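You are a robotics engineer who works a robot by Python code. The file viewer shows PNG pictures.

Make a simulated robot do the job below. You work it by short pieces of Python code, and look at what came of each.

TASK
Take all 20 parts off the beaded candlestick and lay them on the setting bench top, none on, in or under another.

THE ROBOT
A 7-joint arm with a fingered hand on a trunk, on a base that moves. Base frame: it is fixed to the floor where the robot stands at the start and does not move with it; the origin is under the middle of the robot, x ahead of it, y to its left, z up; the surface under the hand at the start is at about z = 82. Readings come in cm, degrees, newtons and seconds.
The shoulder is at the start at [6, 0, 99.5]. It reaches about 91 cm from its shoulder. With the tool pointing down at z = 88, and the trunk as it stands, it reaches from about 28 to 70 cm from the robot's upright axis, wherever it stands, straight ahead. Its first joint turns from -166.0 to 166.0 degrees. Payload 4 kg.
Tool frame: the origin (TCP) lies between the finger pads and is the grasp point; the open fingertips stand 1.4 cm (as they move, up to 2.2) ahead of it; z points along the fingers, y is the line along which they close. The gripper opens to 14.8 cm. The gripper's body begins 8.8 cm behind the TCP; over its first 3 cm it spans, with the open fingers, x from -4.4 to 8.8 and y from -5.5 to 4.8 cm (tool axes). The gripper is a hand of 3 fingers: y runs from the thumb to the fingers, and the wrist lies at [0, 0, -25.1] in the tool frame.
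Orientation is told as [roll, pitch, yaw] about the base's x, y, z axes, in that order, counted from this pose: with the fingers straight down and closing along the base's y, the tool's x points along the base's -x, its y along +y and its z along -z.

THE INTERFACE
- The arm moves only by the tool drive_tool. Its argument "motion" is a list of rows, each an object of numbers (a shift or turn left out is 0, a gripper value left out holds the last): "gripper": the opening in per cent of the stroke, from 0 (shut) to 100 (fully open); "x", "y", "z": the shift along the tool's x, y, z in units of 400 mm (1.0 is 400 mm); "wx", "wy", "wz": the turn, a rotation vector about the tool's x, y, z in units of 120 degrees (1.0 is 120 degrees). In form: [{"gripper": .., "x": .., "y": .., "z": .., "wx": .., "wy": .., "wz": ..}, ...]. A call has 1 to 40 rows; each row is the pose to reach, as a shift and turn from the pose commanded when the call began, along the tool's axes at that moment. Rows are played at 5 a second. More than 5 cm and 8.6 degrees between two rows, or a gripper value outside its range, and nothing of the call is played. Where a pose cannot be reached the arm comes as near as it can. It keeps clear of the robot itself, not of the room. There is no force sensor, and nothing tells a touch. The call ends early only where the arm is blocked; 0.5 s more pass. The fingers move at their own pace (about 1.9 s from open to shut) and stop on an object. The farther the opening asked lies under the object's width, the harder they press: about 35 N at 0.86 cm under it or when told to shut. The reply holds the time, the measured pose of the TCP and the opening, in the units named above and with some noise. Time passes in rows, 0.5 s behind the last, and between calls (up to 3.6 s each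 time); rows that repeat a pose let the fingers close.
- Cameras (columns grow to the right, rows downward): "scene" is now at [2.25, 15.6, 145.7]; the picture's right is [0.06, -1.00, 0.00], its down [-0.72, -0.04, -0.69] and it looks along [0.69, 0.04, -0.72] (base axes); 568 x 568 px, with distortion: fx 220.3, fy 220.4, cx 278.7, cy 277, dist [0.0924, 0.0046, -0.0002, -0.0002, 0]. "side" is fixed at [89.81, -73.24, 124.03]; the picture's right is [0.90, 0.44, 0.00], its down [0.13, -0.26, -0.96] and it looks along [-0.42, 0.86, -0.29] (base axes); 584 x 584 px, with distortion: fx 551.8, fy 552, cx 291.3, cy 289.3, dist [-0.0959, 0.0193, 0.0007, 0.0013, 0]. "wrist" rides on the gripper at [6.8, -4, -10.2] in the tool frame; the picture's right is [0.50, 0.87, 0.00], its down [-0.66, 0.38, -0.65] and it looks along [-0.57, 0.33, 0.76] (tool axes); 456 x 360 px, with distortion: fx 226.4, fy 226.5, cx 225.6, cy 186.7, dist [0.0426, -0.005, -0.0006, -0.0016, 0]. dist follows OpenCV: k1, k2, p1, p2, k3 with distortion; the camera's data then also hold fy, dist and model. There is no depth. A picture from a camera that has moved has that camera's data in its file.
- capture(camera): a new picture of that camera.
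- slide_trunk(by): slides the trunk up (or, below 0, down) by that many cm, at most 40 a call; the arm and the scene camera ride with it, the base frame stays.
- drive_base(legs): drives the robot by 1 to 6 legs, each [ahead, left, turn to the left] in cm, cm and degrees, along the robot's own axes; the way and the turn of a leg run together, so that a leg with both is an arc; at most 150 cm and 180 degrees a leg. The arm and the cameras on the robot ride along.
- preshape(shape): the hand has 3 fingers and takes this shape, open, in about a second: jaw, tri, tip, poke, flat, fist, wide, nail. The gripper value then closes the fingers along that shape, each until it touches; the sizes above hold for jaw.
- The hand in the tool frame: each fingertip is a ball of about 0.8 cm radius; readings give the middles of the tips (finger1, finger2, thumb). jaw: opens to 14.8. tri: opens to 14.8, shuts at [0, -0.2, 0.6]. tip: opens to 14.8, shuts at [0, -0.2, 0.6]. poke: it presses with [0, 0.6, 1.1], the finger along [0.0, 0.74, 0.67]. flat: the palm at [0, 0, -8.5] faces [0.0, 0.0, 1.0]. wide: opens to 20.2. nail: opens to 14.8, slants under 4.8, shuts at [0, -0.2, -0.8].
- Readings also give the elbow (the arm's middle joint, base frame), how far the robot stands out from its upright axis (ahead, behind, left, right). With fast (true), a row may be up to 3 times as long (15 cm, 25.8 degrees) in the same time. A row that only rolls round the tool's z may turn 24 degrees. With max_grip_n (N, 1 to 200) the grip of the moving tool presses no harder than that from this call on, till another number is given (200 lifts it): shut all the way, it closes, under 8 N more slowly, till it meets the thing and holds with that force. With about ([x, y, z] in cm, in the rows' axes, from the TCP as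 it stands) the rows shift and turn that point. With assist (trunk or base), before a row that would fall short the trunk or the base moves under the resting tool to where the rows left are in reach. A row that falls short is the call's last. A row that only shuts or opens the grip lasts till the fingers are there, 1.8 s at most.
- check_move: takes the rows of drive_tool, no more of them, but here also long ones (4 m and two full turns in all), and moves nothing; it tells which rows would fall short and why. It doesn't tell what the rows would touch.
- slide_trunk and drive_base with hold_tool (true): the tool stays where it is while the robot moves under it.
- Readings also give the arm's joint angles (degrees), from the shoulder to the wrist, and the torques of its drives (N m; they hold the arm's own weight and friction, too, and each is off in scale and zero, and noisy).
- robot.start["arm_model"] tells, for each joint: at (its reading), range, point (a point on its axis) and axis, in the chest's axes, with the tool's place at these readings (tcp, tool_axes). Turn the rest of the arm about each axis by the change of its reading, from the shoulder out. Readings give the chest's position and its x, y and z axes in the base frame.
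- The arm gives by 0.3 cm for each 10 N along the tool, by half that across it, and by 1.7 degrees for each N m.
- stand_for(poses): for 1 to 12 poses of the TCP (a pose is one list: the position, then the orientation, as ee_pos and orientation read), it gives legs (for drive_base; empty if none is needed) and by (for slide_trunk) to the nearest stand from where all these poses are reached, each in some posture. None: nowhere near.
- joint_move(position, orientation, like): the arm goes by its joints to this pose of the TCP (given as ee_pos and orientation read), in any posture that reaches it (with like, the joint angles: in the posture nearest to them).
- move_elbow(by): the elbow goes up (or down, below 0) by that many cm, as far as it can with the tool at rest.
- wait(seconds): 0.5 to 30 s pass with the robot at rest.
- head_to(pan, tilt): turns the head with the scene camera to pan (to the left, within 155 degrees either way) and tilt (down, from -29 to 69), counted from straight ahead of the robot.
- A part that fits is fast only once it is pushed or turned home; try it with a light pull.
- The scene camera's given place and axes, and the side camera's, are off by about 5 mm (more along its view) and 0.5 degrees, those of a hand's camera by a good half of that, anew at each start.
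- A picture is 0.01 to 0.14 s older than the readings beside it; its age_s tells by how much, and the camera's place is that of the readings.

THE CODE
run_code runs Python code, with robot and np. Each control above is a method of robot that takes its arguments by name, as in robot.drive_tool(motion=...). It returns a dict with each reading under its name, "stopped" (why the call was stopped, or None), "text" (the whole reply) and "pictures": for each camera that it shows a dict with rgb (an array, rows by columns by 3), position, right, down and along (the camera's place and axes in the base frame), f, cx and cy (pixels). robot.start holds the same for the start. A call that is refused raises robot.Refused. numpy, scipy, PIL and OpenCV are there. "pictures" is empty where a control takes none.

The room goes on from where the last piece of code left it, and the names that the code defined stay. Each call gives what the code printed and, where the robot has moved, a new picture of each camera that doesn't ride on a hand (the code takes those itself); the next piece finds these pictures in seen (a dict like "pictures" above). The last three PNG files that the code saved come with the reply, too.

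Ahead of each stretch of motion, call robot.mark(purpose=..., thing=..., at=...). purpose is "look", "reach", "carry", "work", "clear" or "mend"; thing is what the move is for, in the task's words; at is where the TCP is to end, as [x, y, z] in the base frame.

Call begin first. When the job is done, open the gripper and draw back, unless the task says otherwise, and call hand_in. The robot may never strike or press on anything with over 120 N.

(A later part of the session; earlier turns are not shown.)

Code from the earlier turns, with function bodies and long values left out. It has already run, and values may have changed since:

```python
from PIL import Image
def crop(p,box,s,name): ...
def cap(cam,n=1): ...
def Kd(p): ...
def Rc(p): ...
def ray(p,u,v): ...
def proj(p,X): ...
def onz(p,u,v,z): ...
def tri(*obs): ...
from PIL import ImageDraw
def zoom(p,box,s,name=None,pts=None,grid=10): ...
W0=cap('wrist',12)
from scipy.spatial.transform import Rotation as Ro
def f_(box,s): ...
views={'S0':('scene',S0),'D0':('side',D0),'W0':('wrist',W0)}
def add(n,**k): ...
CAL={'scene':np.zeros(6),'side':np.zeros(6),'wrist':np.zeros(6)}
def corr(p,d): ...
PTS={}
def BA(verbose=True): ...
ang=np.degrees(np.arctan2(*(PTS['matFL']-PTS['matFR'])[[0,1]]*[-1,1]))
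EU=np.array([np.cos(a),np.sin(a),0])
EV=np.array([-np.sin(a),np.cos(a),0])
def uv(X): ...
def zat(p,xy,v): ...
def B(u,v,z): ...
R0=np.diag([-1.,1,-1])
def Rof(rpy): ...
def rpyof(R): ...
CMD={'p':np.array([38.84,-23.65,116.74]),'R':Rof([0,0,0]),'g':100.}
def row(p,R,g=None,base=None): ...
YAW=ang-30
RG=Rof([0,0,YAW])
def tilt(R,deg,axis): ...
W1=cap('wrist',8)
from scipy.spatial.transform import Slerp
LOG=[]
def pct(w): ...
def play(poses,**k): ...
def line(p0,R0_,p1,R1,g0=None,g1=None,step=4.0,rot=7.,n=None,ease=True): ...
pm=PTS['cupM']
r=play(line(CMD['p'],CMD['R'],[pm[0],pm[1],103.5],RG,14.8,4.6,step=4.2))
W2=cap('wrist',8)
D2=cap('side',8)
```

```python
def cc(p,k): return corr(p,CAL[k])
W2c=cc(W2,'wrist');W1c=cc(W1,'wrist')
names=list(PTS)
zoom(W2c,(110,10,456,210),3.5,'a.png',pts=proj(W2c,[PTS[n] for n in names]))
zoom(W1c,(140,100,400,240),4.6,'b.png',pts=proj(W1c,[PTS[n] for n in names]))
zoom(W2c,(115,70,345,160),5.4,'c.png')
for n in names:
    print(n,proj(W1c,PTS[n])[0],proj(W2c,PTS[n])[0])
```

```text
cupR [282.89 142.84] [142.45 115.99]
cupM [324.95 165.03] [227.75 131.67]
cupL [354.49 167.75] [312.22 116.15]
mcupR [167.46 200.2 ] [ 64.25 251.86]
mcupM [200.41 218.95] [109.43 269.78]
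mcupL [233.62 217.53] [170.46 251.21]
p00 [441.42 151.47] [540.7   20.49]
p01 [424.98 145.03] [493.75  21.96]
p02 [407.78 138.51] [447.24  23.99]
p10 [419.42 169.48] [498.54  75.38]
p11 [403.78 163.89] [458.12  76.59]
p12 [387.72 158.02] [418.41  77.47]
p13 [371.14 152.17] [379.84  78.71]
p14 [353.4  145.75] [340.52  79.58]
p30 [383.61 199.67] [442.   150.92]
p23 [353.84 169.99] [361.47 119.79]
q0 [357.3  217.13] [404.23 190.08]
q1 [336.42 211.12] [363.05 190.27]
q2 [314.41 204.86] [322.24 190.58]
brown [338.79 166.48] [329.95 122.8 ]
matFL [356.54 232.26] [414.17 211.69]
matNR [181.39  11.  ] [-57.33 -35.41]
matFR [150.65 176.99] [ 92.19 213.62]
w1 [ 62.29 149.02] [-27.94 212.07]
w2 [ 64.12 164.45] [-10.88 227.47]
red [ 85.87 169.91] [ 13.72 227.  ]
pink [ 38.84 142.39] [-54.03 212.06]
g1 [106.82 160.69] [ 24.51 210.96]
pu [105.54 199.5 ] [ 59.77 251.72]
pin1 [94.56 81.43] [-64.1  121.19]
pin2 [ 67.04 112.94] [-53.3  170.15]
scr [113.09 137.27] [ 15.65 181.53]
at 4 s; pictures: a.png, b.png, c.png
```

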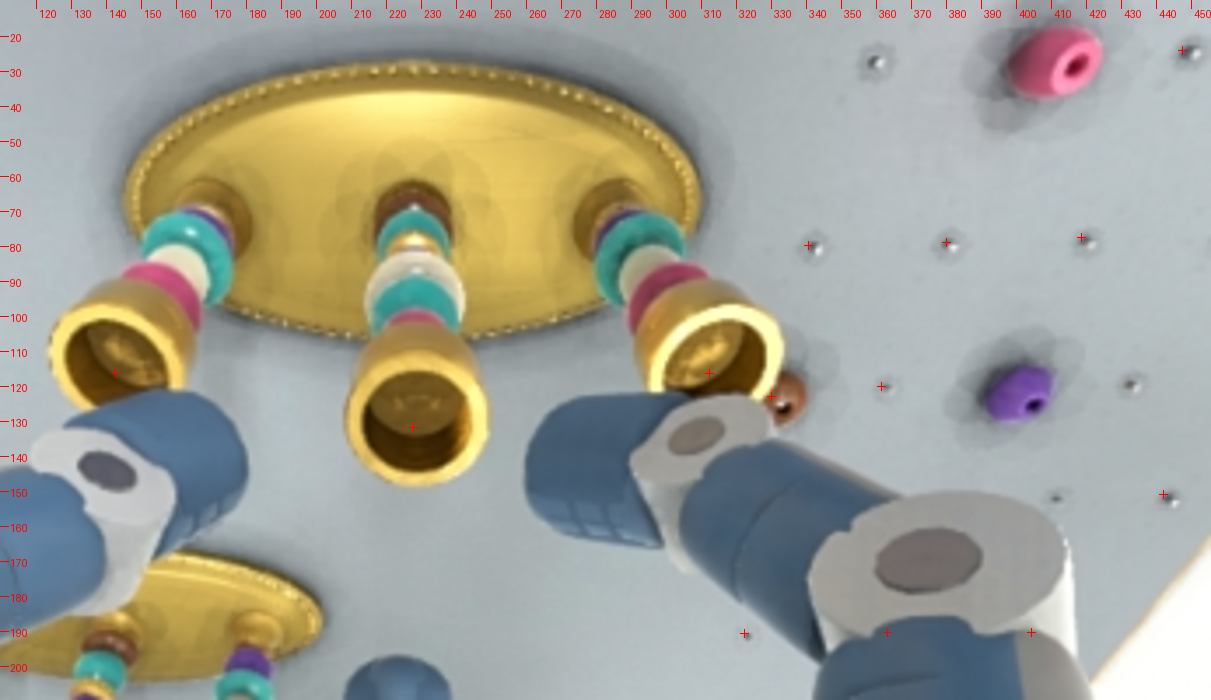

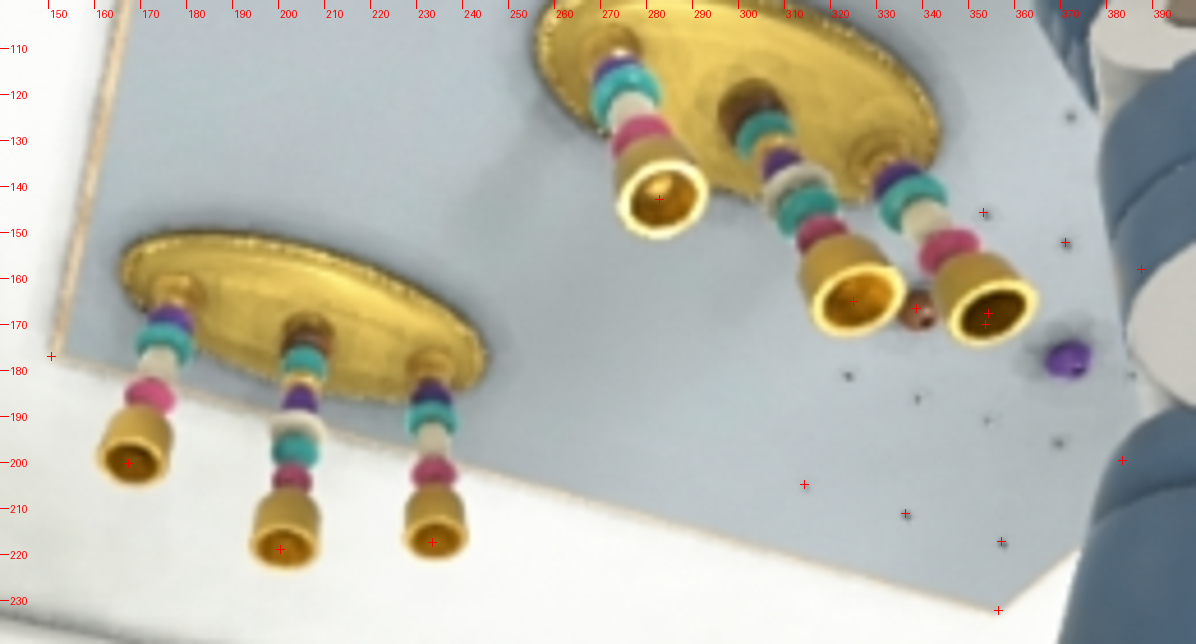

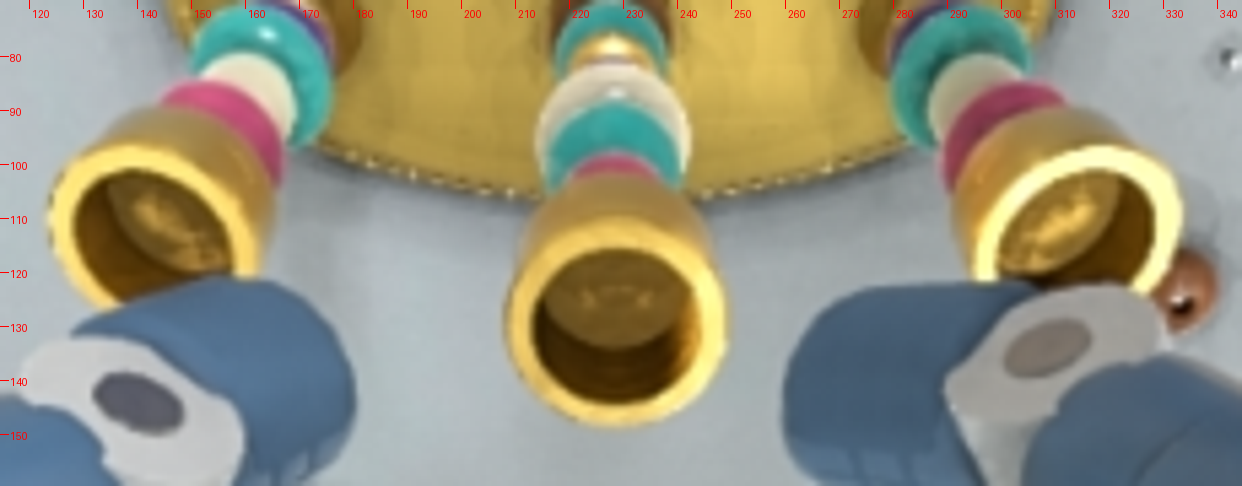

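```python
views['W1']=('wrist',W1);views['W2']=('wrist',W2)
wa=f_((110,10),3.5);wb=f_((140,100),4.6);wc=f_((115,70),5.4)
add('cupM',W2=(228.4,130.3),W1=wb(858,298));add('cupR',W2=(142.9,113.6),W1=wb(662,198));add('cupL',W2=(313.5,113.6),W1=wb(992,312))
add('p14',W2=wa(815,248),W1=wb(986,214));add('p13',W2=wa(951,245),W1=wb(1066,243));add('p12',W2=wa(1088,242));add('p02',W2=wa(1191,51))
add('p23',W2=wa(886,386));add('p30',W2=wa(1170,498));add('q2',W2=wa(746,636),W1=wb(805,485));add('q1',W1=wb(907,515));add('q0',W1=wb(1003,543))
add('mcupR',W1=wb(132,463));add('mcupM',W1=wb(285,549));add('mcupL',W1=wb(436,540),W2=(170.6,250.0));add('mcupM',W2=(110.0,268.6))
add('matFL',W1=wb(1000,610));add('matFR',W1=wb(51,356))
C=BA()
for n in ['cupR','cupM','cupL']: print(n,uv(PTS[n]))
```

```text
cupR [41.33 -1.16 95.96] {'S0': [-0.1, -0.0], 'D0': [-0.2, -0.1], 'W0': [-0.0, -0.2], 'W2': [0.1, 0.2], 'W1': [0.1, -0.2]}
cupM [40.3   5.37 98.45] {'S0': [-0.0, -0.2], 'D0': [-0.2, -0.1], 'W2': [0.1, -0.2], 'W1': [-0.4, 0.4]}
cupL [39.14 11.87 95.96] {'S0': [0.0, 0.2], 'D0': [-0.5, 0.2], 'W2': [0.1, 0.4], 'W1': [0.1, -0.3]}
mcupR [ 61.41 -12.    96.16] {'S0': [0.1, 0.3], 'D0': [0.2, -0.1], 'W0': [0.1, 0.1], 'W1': [-0.2, -0.2]}
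mcupM [60.34 -5.48 98.67] {'S0': [0.2, 0.1], 'D0': [0.3, -0.1], 'W0': [0.5, -0.2], 'W1': [-0.2, -0.2], 'W2': [-0.1, 0.0]}
mcupL [59.43  1.13 96.08] {'S0': [-0.2, 0.2], 'D0': [-0.3, 0.3], 'W0': [0.0, 0.0], 'W1': [-0.1, 0.2], 'W2': [0.1, 0.2]}
p00 [30.97 36.82 83.04] {'S0': [0.0, 0.0], 'D0': [0.0, -0.0]}
p01 [31.71 32.23 83.05] {'S0': [0.0, 0.0], 'D0': [0.0, -0.0]}
p02 [32.49 27.71 83.04] {'S0': [-0.0, 0.1], 'D0': [0.1, -0.1], 'W2': [-0.0, -0.0]}
p10 [36.09 37.58 83.04] {'S0': [0.0, 0.1], 'D0': [0.0, -0.0]}
p11 [36.85 33.09 83.02] {'S0': [-0.0, -0.0], 'D0': [-0.0, 0.0]}
p12 [37.63 28.52 83.12] {'S0': [-0.0, -0.1], 'D0': [0.4, -0.2], 'W2': [-0.1, -0.3]}
p13 [38.4  24.06 83.05] {'S0': [0.1, -0.1], 'D0': [0.3, -0.0], 'W2': [-0.1, -0.2], 'W1': [0.1, 0.1]}
p14 [39.17 19.47 83.05] {'S0': [-0.0, 0.0], 'D0': [0.5, -0.2], 'W2': [-0.2, -0.3], 'W1': [0.0, 0.1]}
p30 [46.36 39.39 83.01] {'S0': [-0.1, -0.1], 'D0': [-0.1, -0.0], 'W2': [-0.0, -0.0]}
p23 [43.5  24.79 83.06] {'S0': [-0.0, 0.0], 'D0': [-0.1, 0.1], 'W2': [0.0, 0.1]}
q0 [54.4  39.16 83.06] {'S0': [0.0, -0.1], 'D0': [0.0, 0.0], 'W1': [0.1, -0.1]}
q1 [55.55 32.26 83.07] {'S0': [0.0, -0.1], 'D0': [0.0, -0.0], 'W1': [0.0, -0.1]}
q2 [56.72 25.23 83.11] {'S0': [0.1, -0.0], 'D0': [0.0, 0.0], 'W2': [0.0, -0.1], 'W1': [0.1, 0.1]}
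brown [44.28 20.34 83.81] {'S0': [0.0, 0.0], 'D0': [0.0, -0.0]}
matFL [59.36 45.08 82.67] {'S0': [-0.0, 0.1], 'D0': [-0.1, 0.2], 'W1': [-0.0, 0.3]}
matNR [ 36.35 -21.68  82.72] {'S0': [-0.0, 0.2], 'D0': [-0.5, 0.1], 'W0': [0.1, 0.5]}
matFR [ 69.68 -16.05  82.84] {'D0': [-0.2, 0.2], 'W0': [-0.1, 0.7], 'W1': [0.2, -0.0]}
w1 [ 69.42 -33.93  85.14] {'S0': [-0.2, -0.2], 'D0': [0.0, -0.0], 'W0': [-0.1, -0.2]}
w2 [ 73.53 -33.25  85.11] {'S0': [0.1, -0.0], 'D0': [0.0, -0.0], 'W0': [0.0, -0.1]}
red [ 72.81 -29.05  85.09] {'S0': [0.1, -0.0], 'D0': [0.0, 0.0], 'W0': [0.1, -0.0]}
pink [ 70.07 -38.01  85.11] {'S0': [-0.2, -0.2], 'D0': [-0.0, -0.0], 'W0': [-0.1, -0.1]}
g1 [ 68.   -25.61  85.  ] {'S0': [0.1, -0.1], 'D0': [0.1, -0.1], 'W0': [-0.0, -0.4]}
pu [ 80.36 -23.5   84.98] {'S0': [-0.1, 0.0], 'D0': [-0.1, 0.0], 'W0': [-0.0, 0.2]}
pin1 [ 52.88 -30.94  83.76] {'D0': [-0.0, 0.0], 'W0': [0.0, 0.0]}
pin2 [ 61.52 -34.44  83.75] {'D0': [0.1, -0.1], 'W0': [-0.1, -0.2]}
scr [ 62.77 -26.02  83.3 ] {'D0': [0.1, -0.1], 'W0': [-0.1, -0.3]}
{'scene': array([-0.01,  0.76,  0.41, -0.37, -0.31,  0.04]), 'side': array([ 0.16, -0.09,  0.33,  0.28,  0.06, -0.12]), 'wrist': array([ 0.1 , -0.08,  0.8 , -0.1 , -0.11, -0.06])} 24.697953615004757
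cupR [40.57 -7.97]
cupM [40.63 -1.36]
cupL [40.57  5.25]
at 4 s; pictures: none, as the robot has not moved
```

```python
def tips_base(r): 
    return np.array(r['ee_pos'])+np.array(r['fingertips'])@Rof(r['orientation']).T
def drawtips(p,r,box,s,name,extra=None):
    im=zoom(p,box,s);d=ImageDraw.Draw(im)
    for T in tips_base(r):
        v=T-p['position'];v/=np.linalg.norm(v);a=np.cross(v,[0,0,1.]);a/=np.linalg.norm(a);b=np.cross(v,a)
        q=proj(p,[T+.8*(a*np.cos(t)+b*np.sin(t)) for t in np.linspace(0,6.29,40)])
        d.line([((u-box[0]+.5)*s,(w-box[1]+.5)*s) for u,w in q],fill=(255,0,0))
    if extra is not None:
        for X in extra:
            q=proj(p,X);d.line([((u-box[0]+.5)*s,(w-box[1]+.5)*s) for u,w in q],fill=(0,255,0))
    im.save(name);return im
drawtips(cc(W2,'wrist'),r,(120,100,330,250),5.5,'a.png')
drawtips(cc(D2,'side'),r,(185,215,275,300),11,'b.png')
drawtips(cc(W0,'wrist'),robot.start,(0,50,456,290),2.7,'c.png')
print((W2['position']-r['ee_pos'])@Rof(r['orientation']),(cc(W2,'wrist')['position']-r['ee_pos'])@Rof(r['orientation']))
```

```text
[  6.85  -3.91 -10.25] [ 6.5  -3.59 -9.59]
at 4 s; pictures: a.png, b.png, c.png
```

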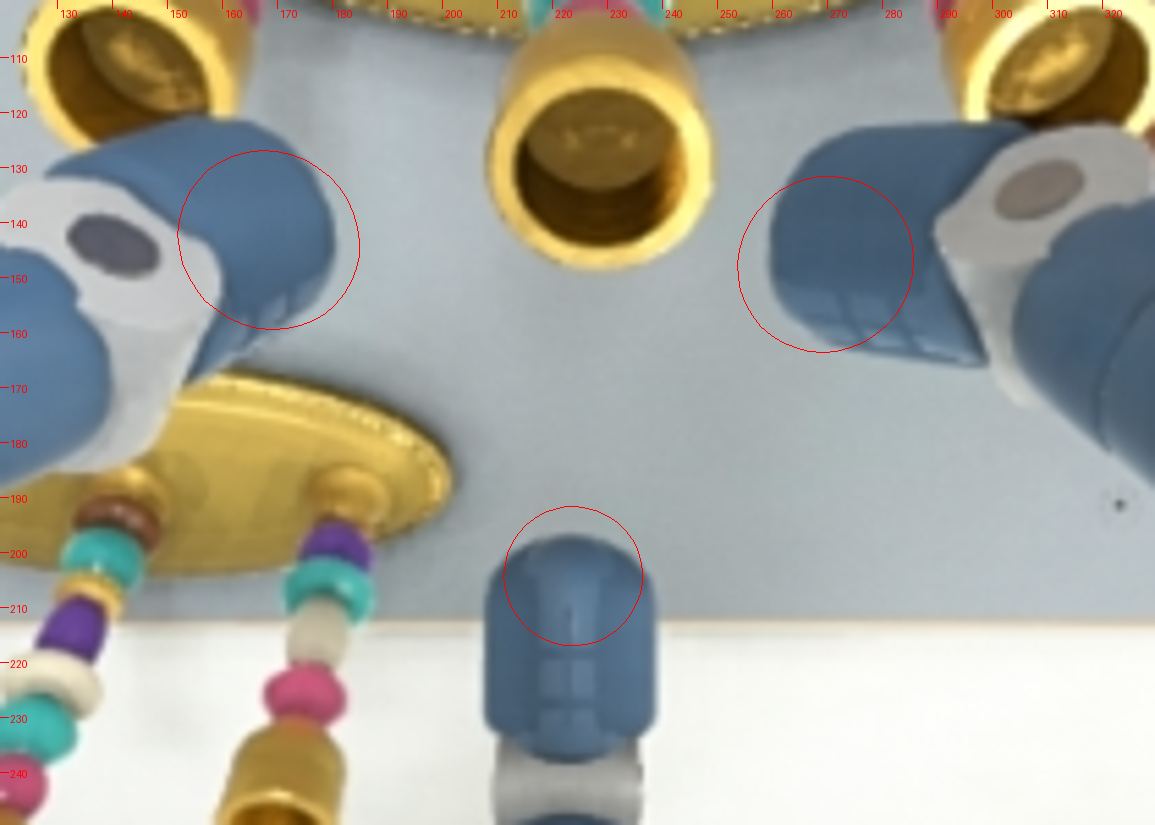

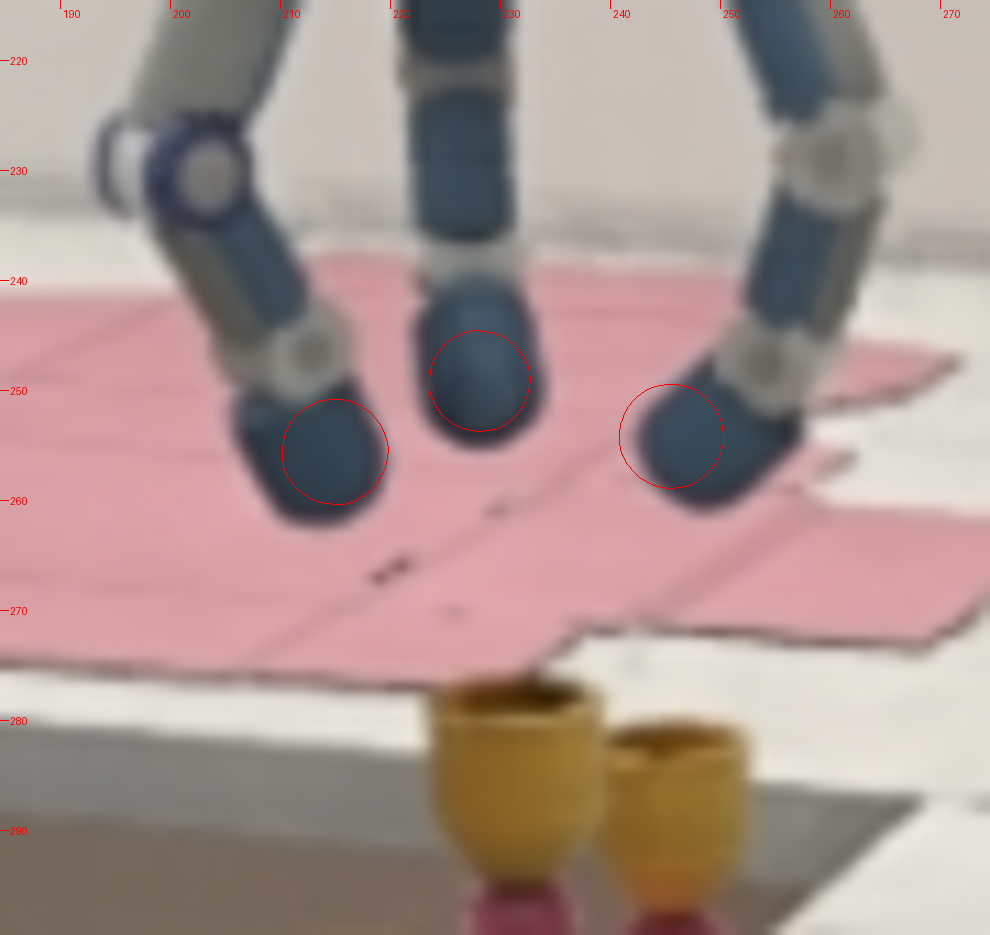

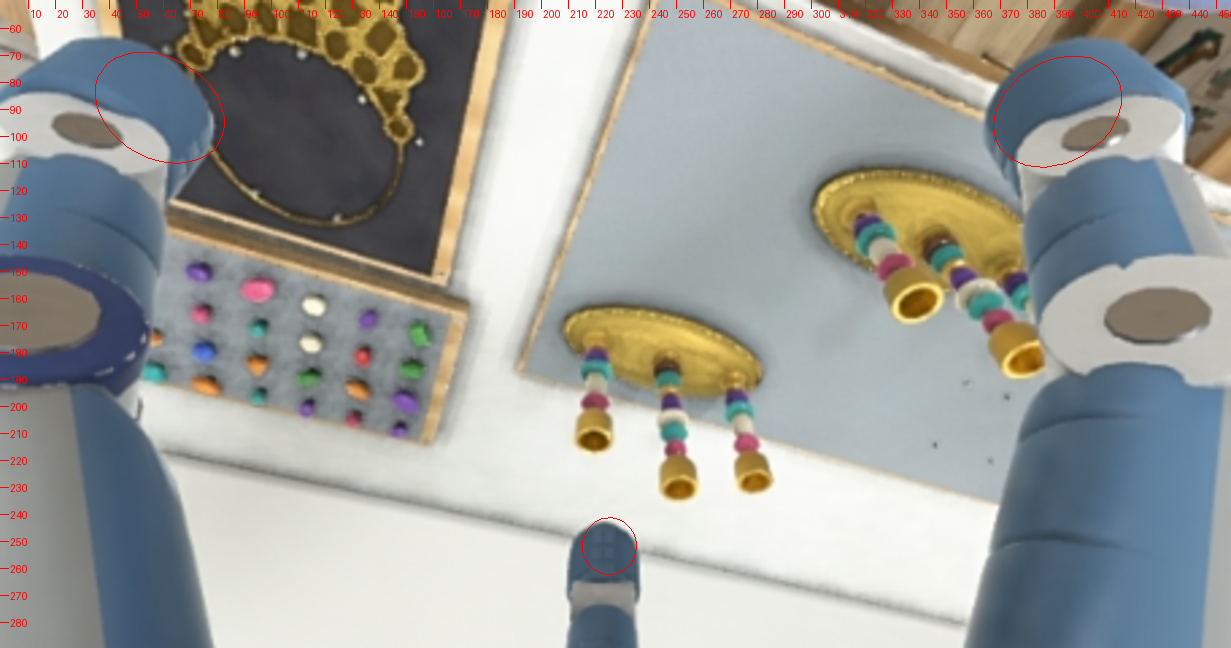

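```python
MP=np.array([6.82,-3.98,-10.24])
MR=Rc(W0)@Rof([-.05,0,0])   # camera axes in tool frame (rows)
print(MR, Rc(W1)@Rof([-.05,0,0]), Rc(W2)@RG)
MR=Ro.from_matrix([MR,Rc(W1)@Rof([-.05,0,0]),Rc(W2)@RG]).mean().as_matrix()
def wcam(p,R,img):
    q=dict(img);q['position']=np.array(p)+R@MP;q['right'],q['down'],q['along']=MR@R.T
    return corr(q,CAL['wrist'])
for k,(p,R) in dict(W0=([38.84,-23.65,116.74],Rof([0,0,0])),W1=([37.10,-13.74,116.77],Rof([-0.05,0,0.03])),W2=(CMD['p'],RG)).items():
    print(k,C[k]['position']-wcam(p,R,W0)['position'])
```

```text
[[ 0.5   0.87  0.  ]
 [-0.65  0.38 -0.65]
 [-0.57  0.33  0.76]] [[ 0.5   0.87  0.  ]
 [-0.66  0.38 -0.65]
 [-0.57  0.33  0.76]] [[ 0.5   0.87 -0.  ]
 [-0.66  0.38 -0.65]
 [-0.56  0.33  0.76]]
W0 [-0.08 -0.08  0.12]
W1 [-0.1   0.07 -0.03]
W2 [ 0.   -0.09 -0.03]
at 4 s; pictures: none, as the robot has not moved
```

```python
OFF=np.array([0.0,-0.08,-0.02])   # actual - commanded
GC=np.array([0,-0.15,0.5])         # grasp centre in the tool frame
def tcp_for(X,R): return np.array(X)-R@GC-OFF
def circ(c,r,n=40): return [np.array(c)+r*np.array([np.cos(t),np.sin(t),0]) for t in np.linspace(0,2*np.pi,n)]
t=tcp_for([*PTS['cupM'][:2],97.35],RG)
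r=play([(t+[0,-.1,3.6],RG,4.6),(t+[0,0,1.2],RG,4.2),(t,RG,4.0)])
print(r['fingertips'])
W3=cap('wrist',6);D3=cap('side',6)
def acam(img): return wcam(CMD['p']+OFF,CMD['R'],img)
drawtips(acam(W3),r,(130,100,330,260),5.5,'a.png',extra=[circ(PTS['cupM'],1.39)])
drawtips(cc(D3,'side'),r,(185,235,275,330),10,'b.png')
```

```text
t 5.0 stop None pos [40.35, 5.5, 97.77] err [-0.   -0.09 -0.1 ] ori [0.0, 0.1, -20.5] cmd [  0.     0.   -20.49] w 3.94
[[2.3, 1.37, 0.63], [-2.26, 1.28, 0.56], [-0.02, -2.75, 0.58]]
at 5 s; pictures: scene, side, a.png, b.png
```

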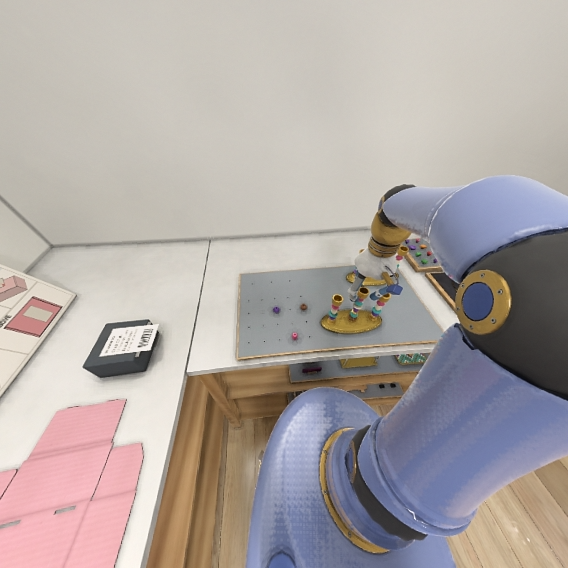

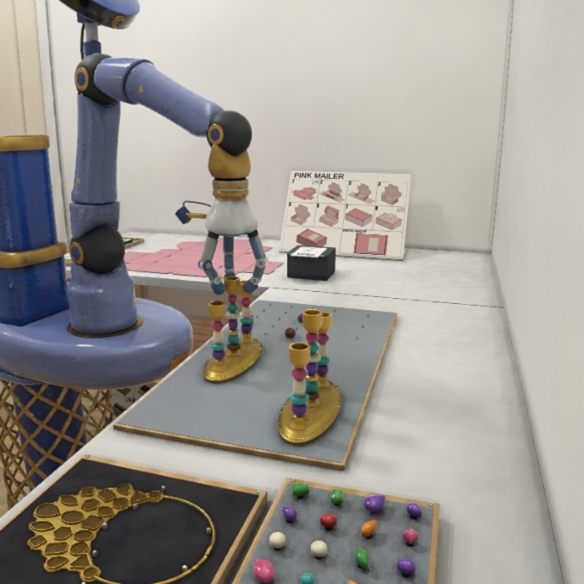

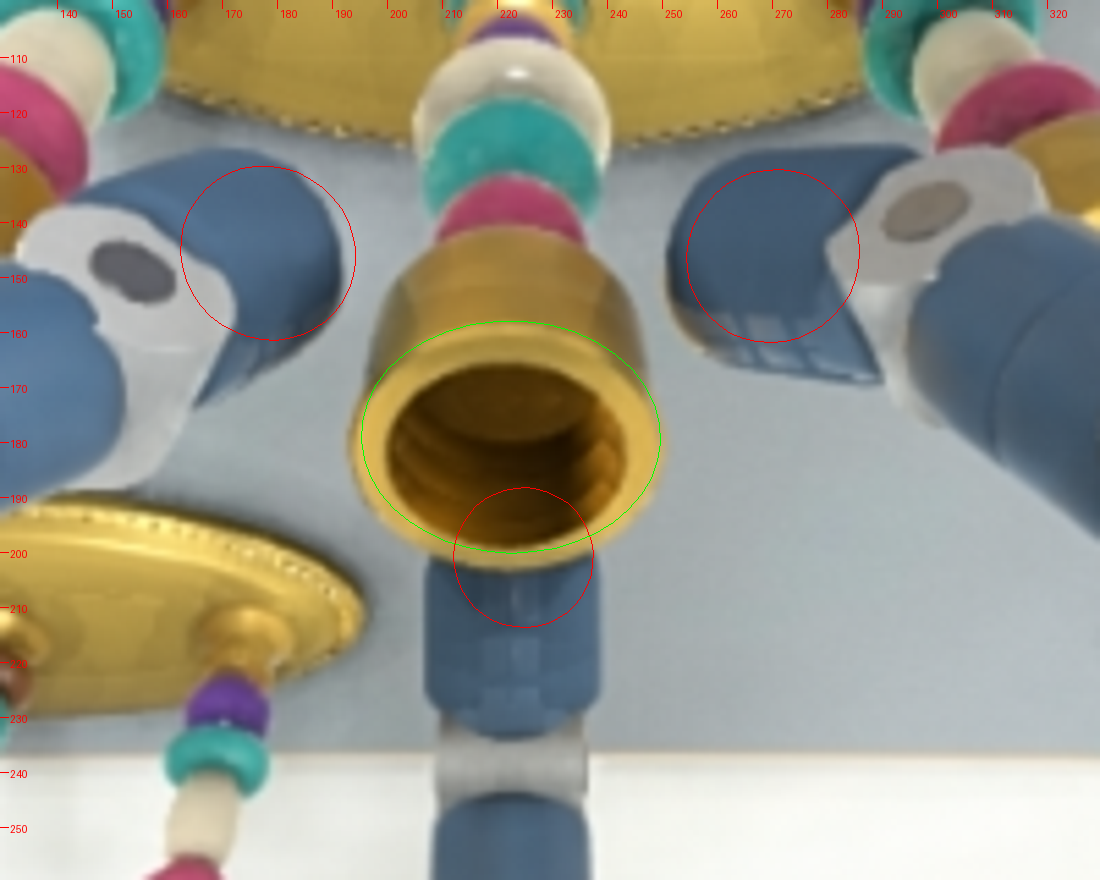

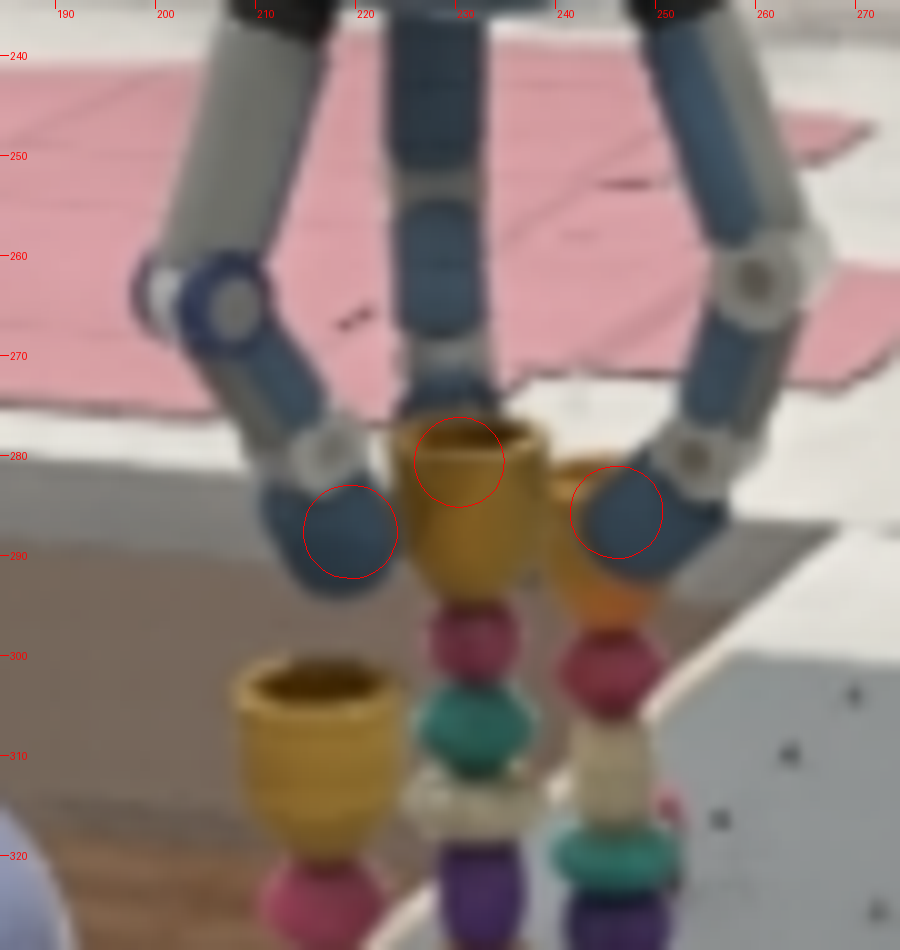

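```python
p=CMD['p']+0.08*EU
r=play([(p,RG,3.4),(p,RG,0),(p,RG,0)],max_grip_n=10)
print(r['fingertips'],r['joint torques'])
W4=cap('wrist',4);D4=cap('side',6)
robot.mark(purpose='work',thing='middle candle cup',at=(p+[0,0,.6]).tolist())
r=play([(p+[0,0,.2],RG,0),(p+[0,0,.4],RG,0),(p+[0,0,.6],RG,0)])
print(r['fingertips'],r['joint torques'])
W5=cap('wrist',4);D5=cap('side',6)
def pair(ims,name):
    o=Image.new('RGB',(sum(i.width for i in ims),max(i.height for i in ims)));x=0
    for i in ims:o.paste(i,(x,0));x+=i.width
    o.save(name)
pair([zoom(D4,(195,255,275,390),7),zoom(D5,(195,255,275,390),7)],'a.png')
pair([zoom(W4,(150,60,300,250),4),zoom(W5,(150,60,300,250),4)],'b.png')
```

```text
t 6.7 stop None pos [40.52, 5.47, 97.82] err [ 0.09 -0.13 -0.05] ori [0.1, 0.1, -20.5] cmd [  0.     0.   -20.49] w 2.56
[[1.77, 1.01, 0.61], [-1.49, 0.84, 0.61], [0.01, -2.25, 0.55]] [-0.4, -8.16, -0.99, -7.73, -0.32, 0.36, 0.08]
t 8.4 stop None pos [40.39, 5.68, 98.26] err [-0.04  0.08 -0.21] ori [0.2, 0.1, -20.4] cmd [  0.     0.   -20.49] w 2.52
[[1.7, 1.11, 0.63], [-1.43, 0.85, 0.52], [0.01, -2.25, 0.55]] [-0.2, -12.21, -1.16, -11.45, -0.19, 0.46, 0.07]
at 9 s; pictures: scene, side, a.png, b.png
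```

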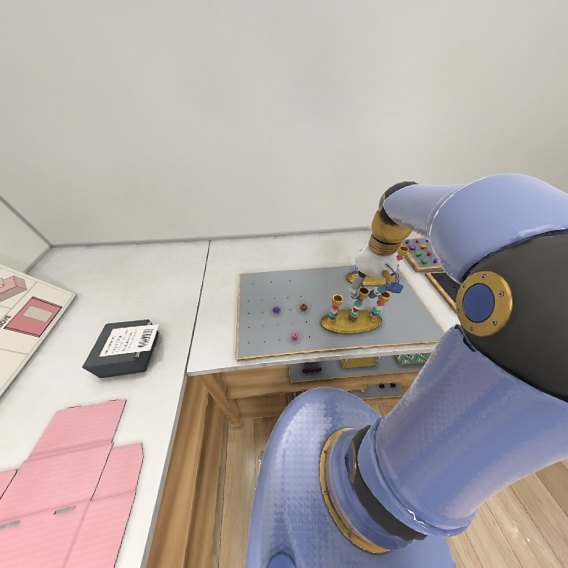

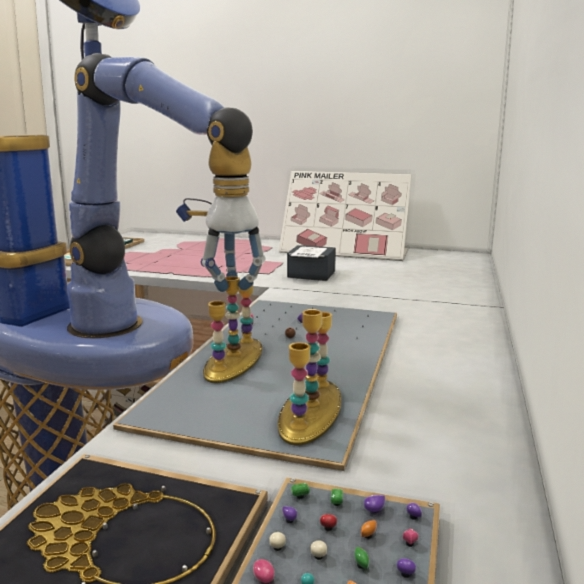

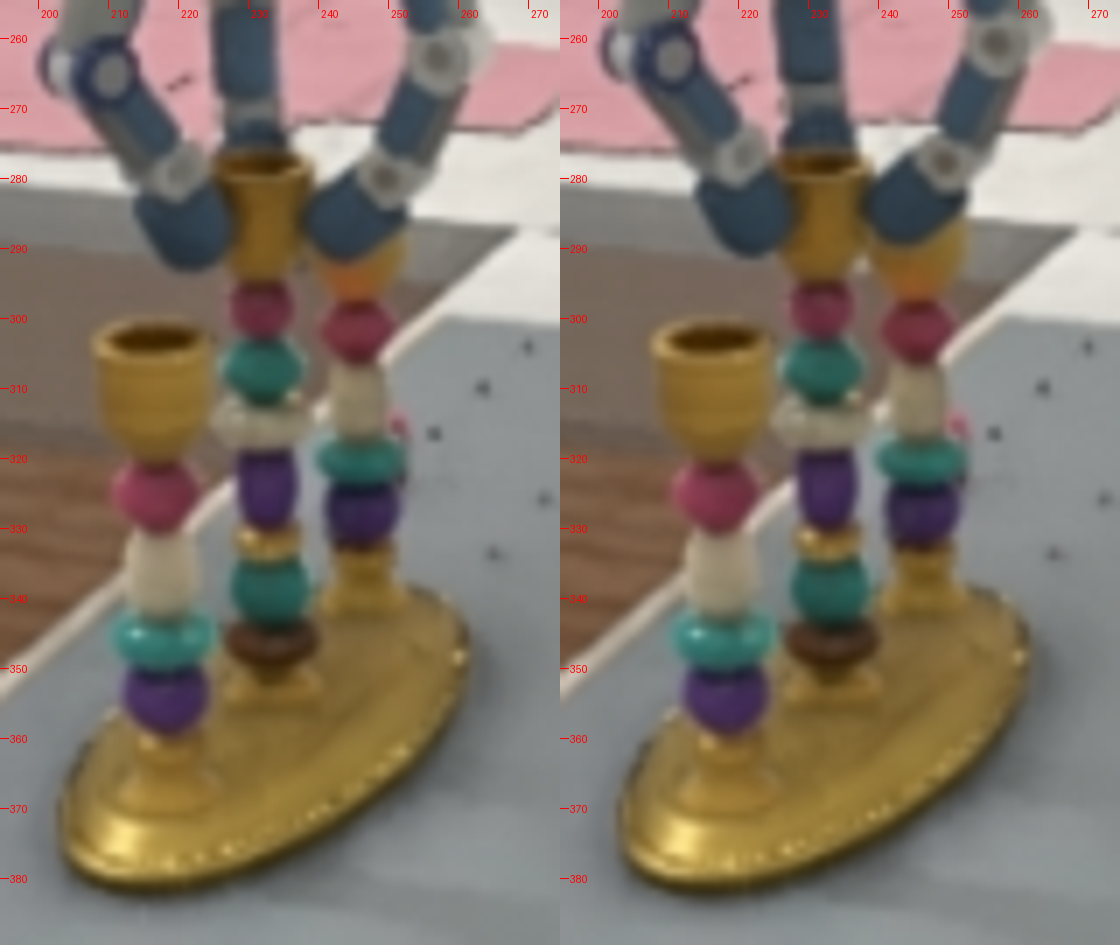

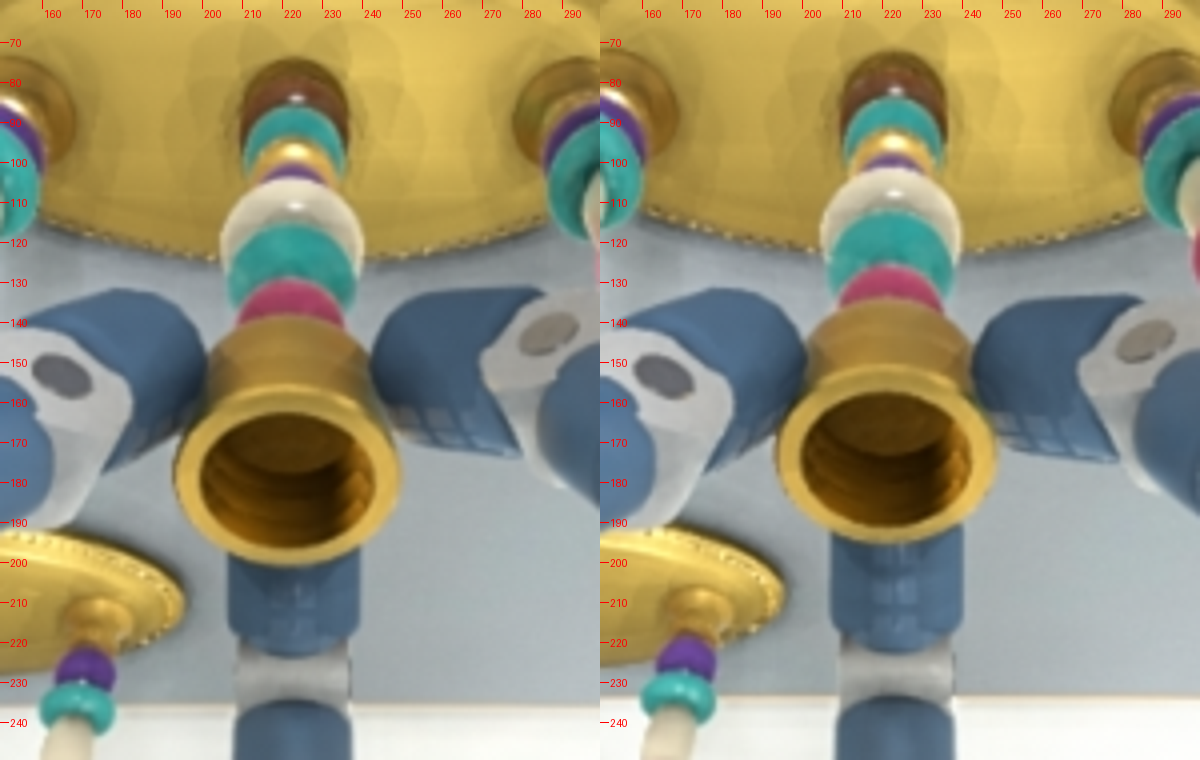

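```python
AX=np.array([*PTS['cupM'][:2],0])+0.08*EU
def about_post(p,R,deg,dz=0,ax=None):
    ax=AX if ax is None else ax
    Q=Ro.from_euler('z',deg,degrees=True).as_matrix()
    return ax+Q@(p+OFF-ax)-OFF+[0,0,dz],Q@R
p0=CMD['p']+[0,0,-.22];R_0=CMD['R']
robot.mark(purpose='work',thing='middle candle cup',at=p0.tolist())
r=play([(p0,R_0,0)]+[(*about_post(p0,R_0,d),0) for d in (5,10,15,20)],max_grip_n=15)
print(r['fingertips'],r['joint torques'])
W6=cap('wrist',4);D6=cap('side',6)
pair([zoom(D5,(195,255,275,390),7),zoom(D6,(195,255,275,390),7)],'a.png')
pair([zoom(W5,(150,60,300,250),4),zoom(W6,(150,60,300,250),4)],'b.png')
```

```text
t 10.1 stop None pos [40.43, 5.57, 98.23] err [ 0.05 -0.04 -0.02] ori [0.1, 0.0, -0.5] cmd [ 0.    0.   -0.49] w 2.53
[[1.32, 1.26, 0.44], [-1.51, 0.62, 0.52], [0.06, -2.08, 0.48]] [0.3, -10.6, -1.65, -10.89, -0.96, 0.01, -0.15]
at 11 s; pictures: scene, side, a.png, b.png
```

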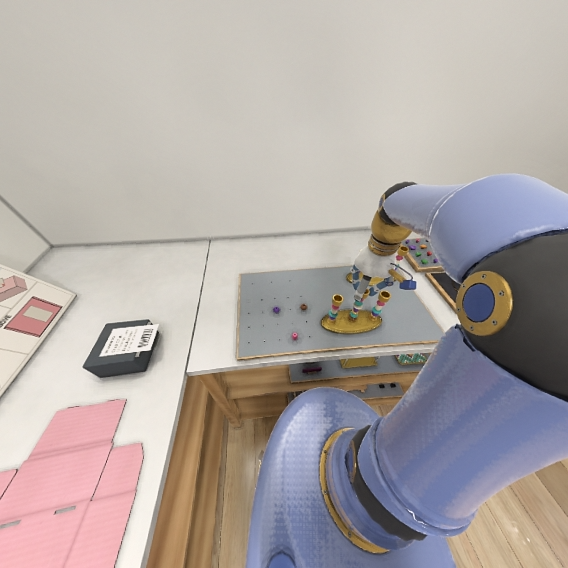

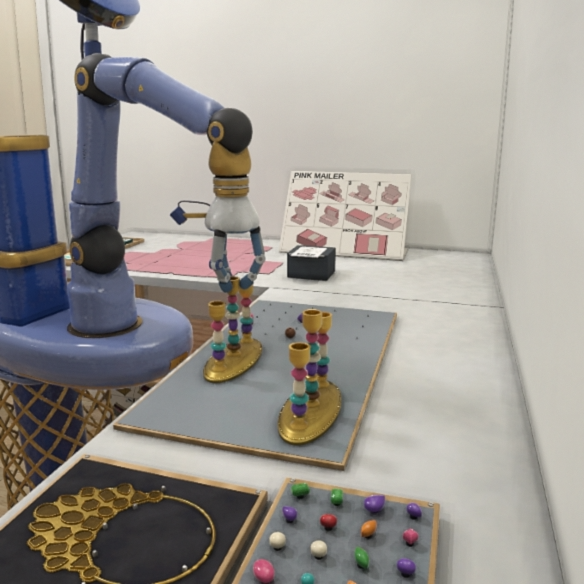

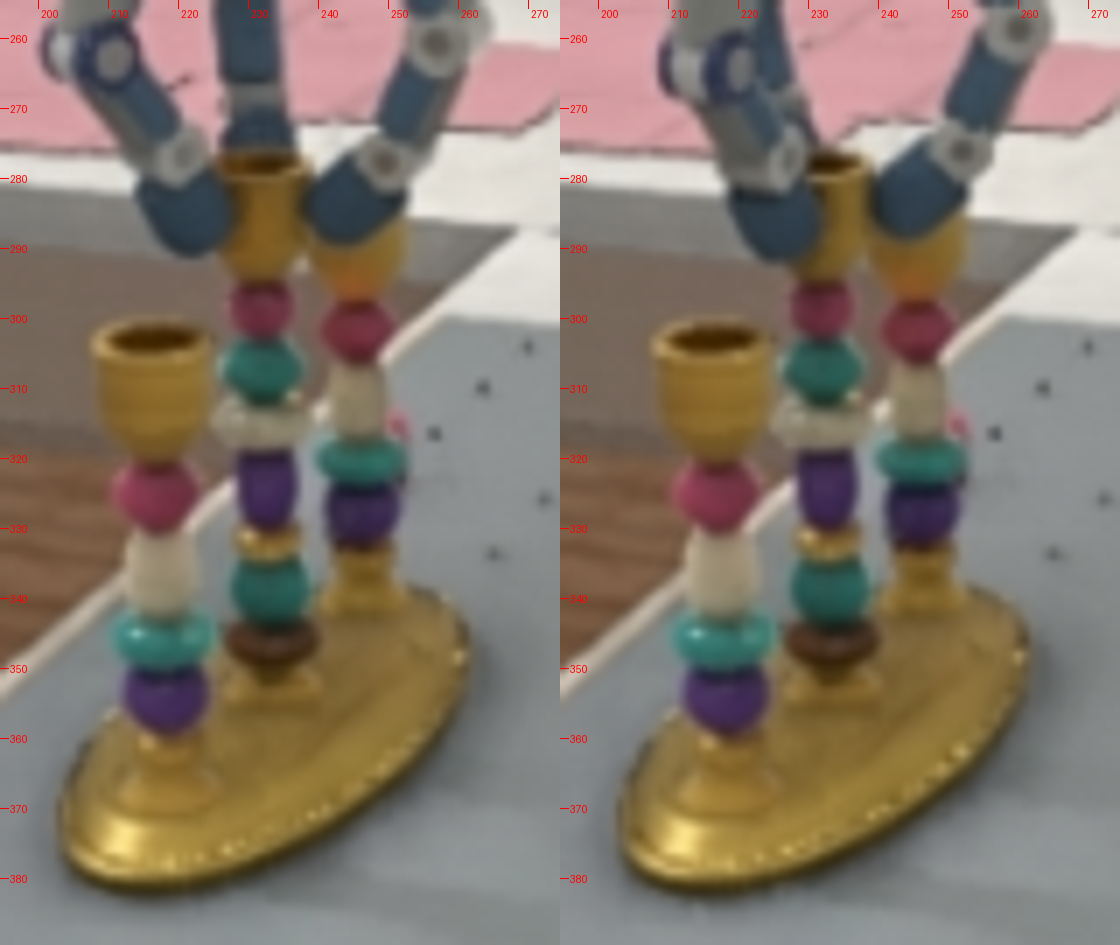

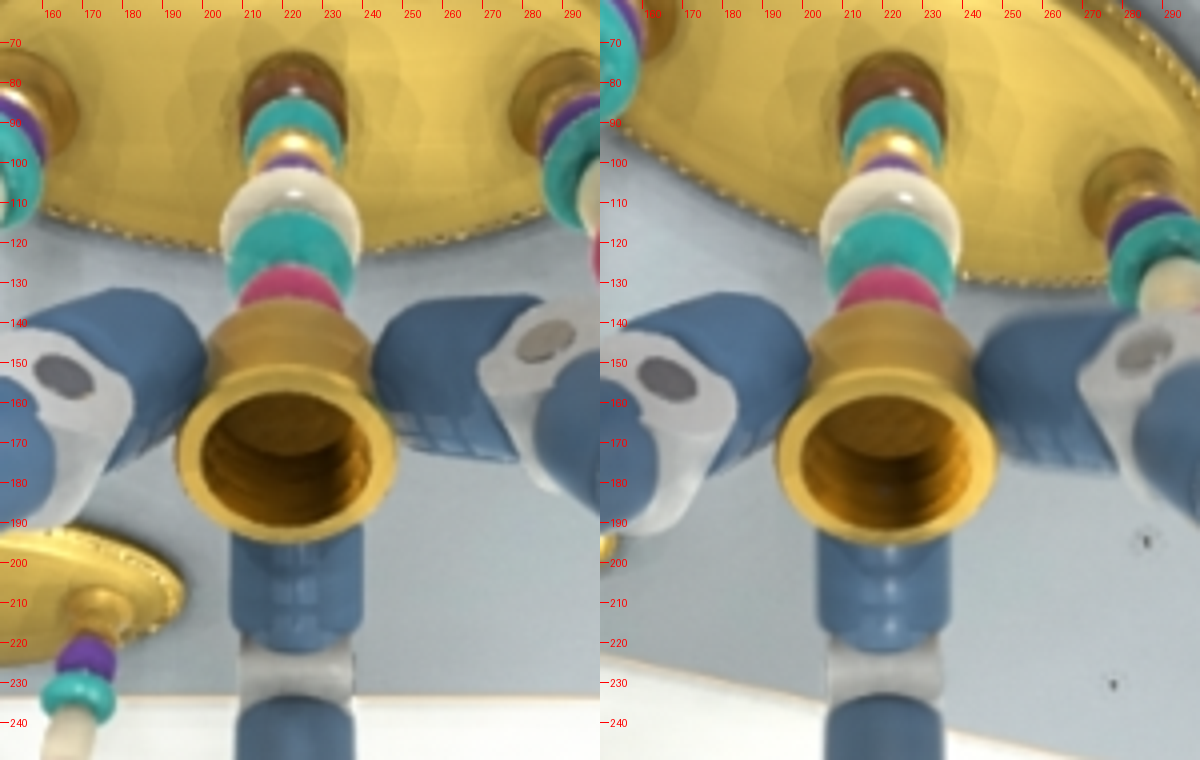

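```python
p1,R1=about_post(p0,R_0,12)
robot.mark(purpose='work',thing='middle candle cup',at=(p1+[0,0,.8]).tolist())
r=play([(*about_post(p0,R_0,15),0),(p1,R1,0),(p1+[0,0,.2],R1,0),(p1+[0,0,.4],R1,0),(p1+[0,0,.6],R1,0),(p1+[0,0,.8],R1,0)],max_grip_n=28)
print(r['fingertips'],r['joint torques'])
W7=cap('wrist',4);D7=cap('side',6)
pair([zoom(D6,(195,255,275,390),7),zoom(D7,(195,255,275,390),7)],'a.png')
pair([zoom(W6,(150,60,300,250),4),zoom(W7,(150,60,300,250),4)],'b.png')
```

```text
t 12.8 stop None pos [40.57, 5.57, 98.72] err [ 0.17 -0.04 -0.33] ori [0.0, 0.0, -8.7] cmd [ 0.    0.   -8.49] w 2.42
[[1.98, 0.83, 0.67], [-0.76, 0.85, 0.42], [0.06, -2.08, 0.48]] [-0.84, -12.59, -0.79, -13.64, -0.23, 0.26, 0.14]
at 14 s; pictures: scene, side, a.png, b.png
```

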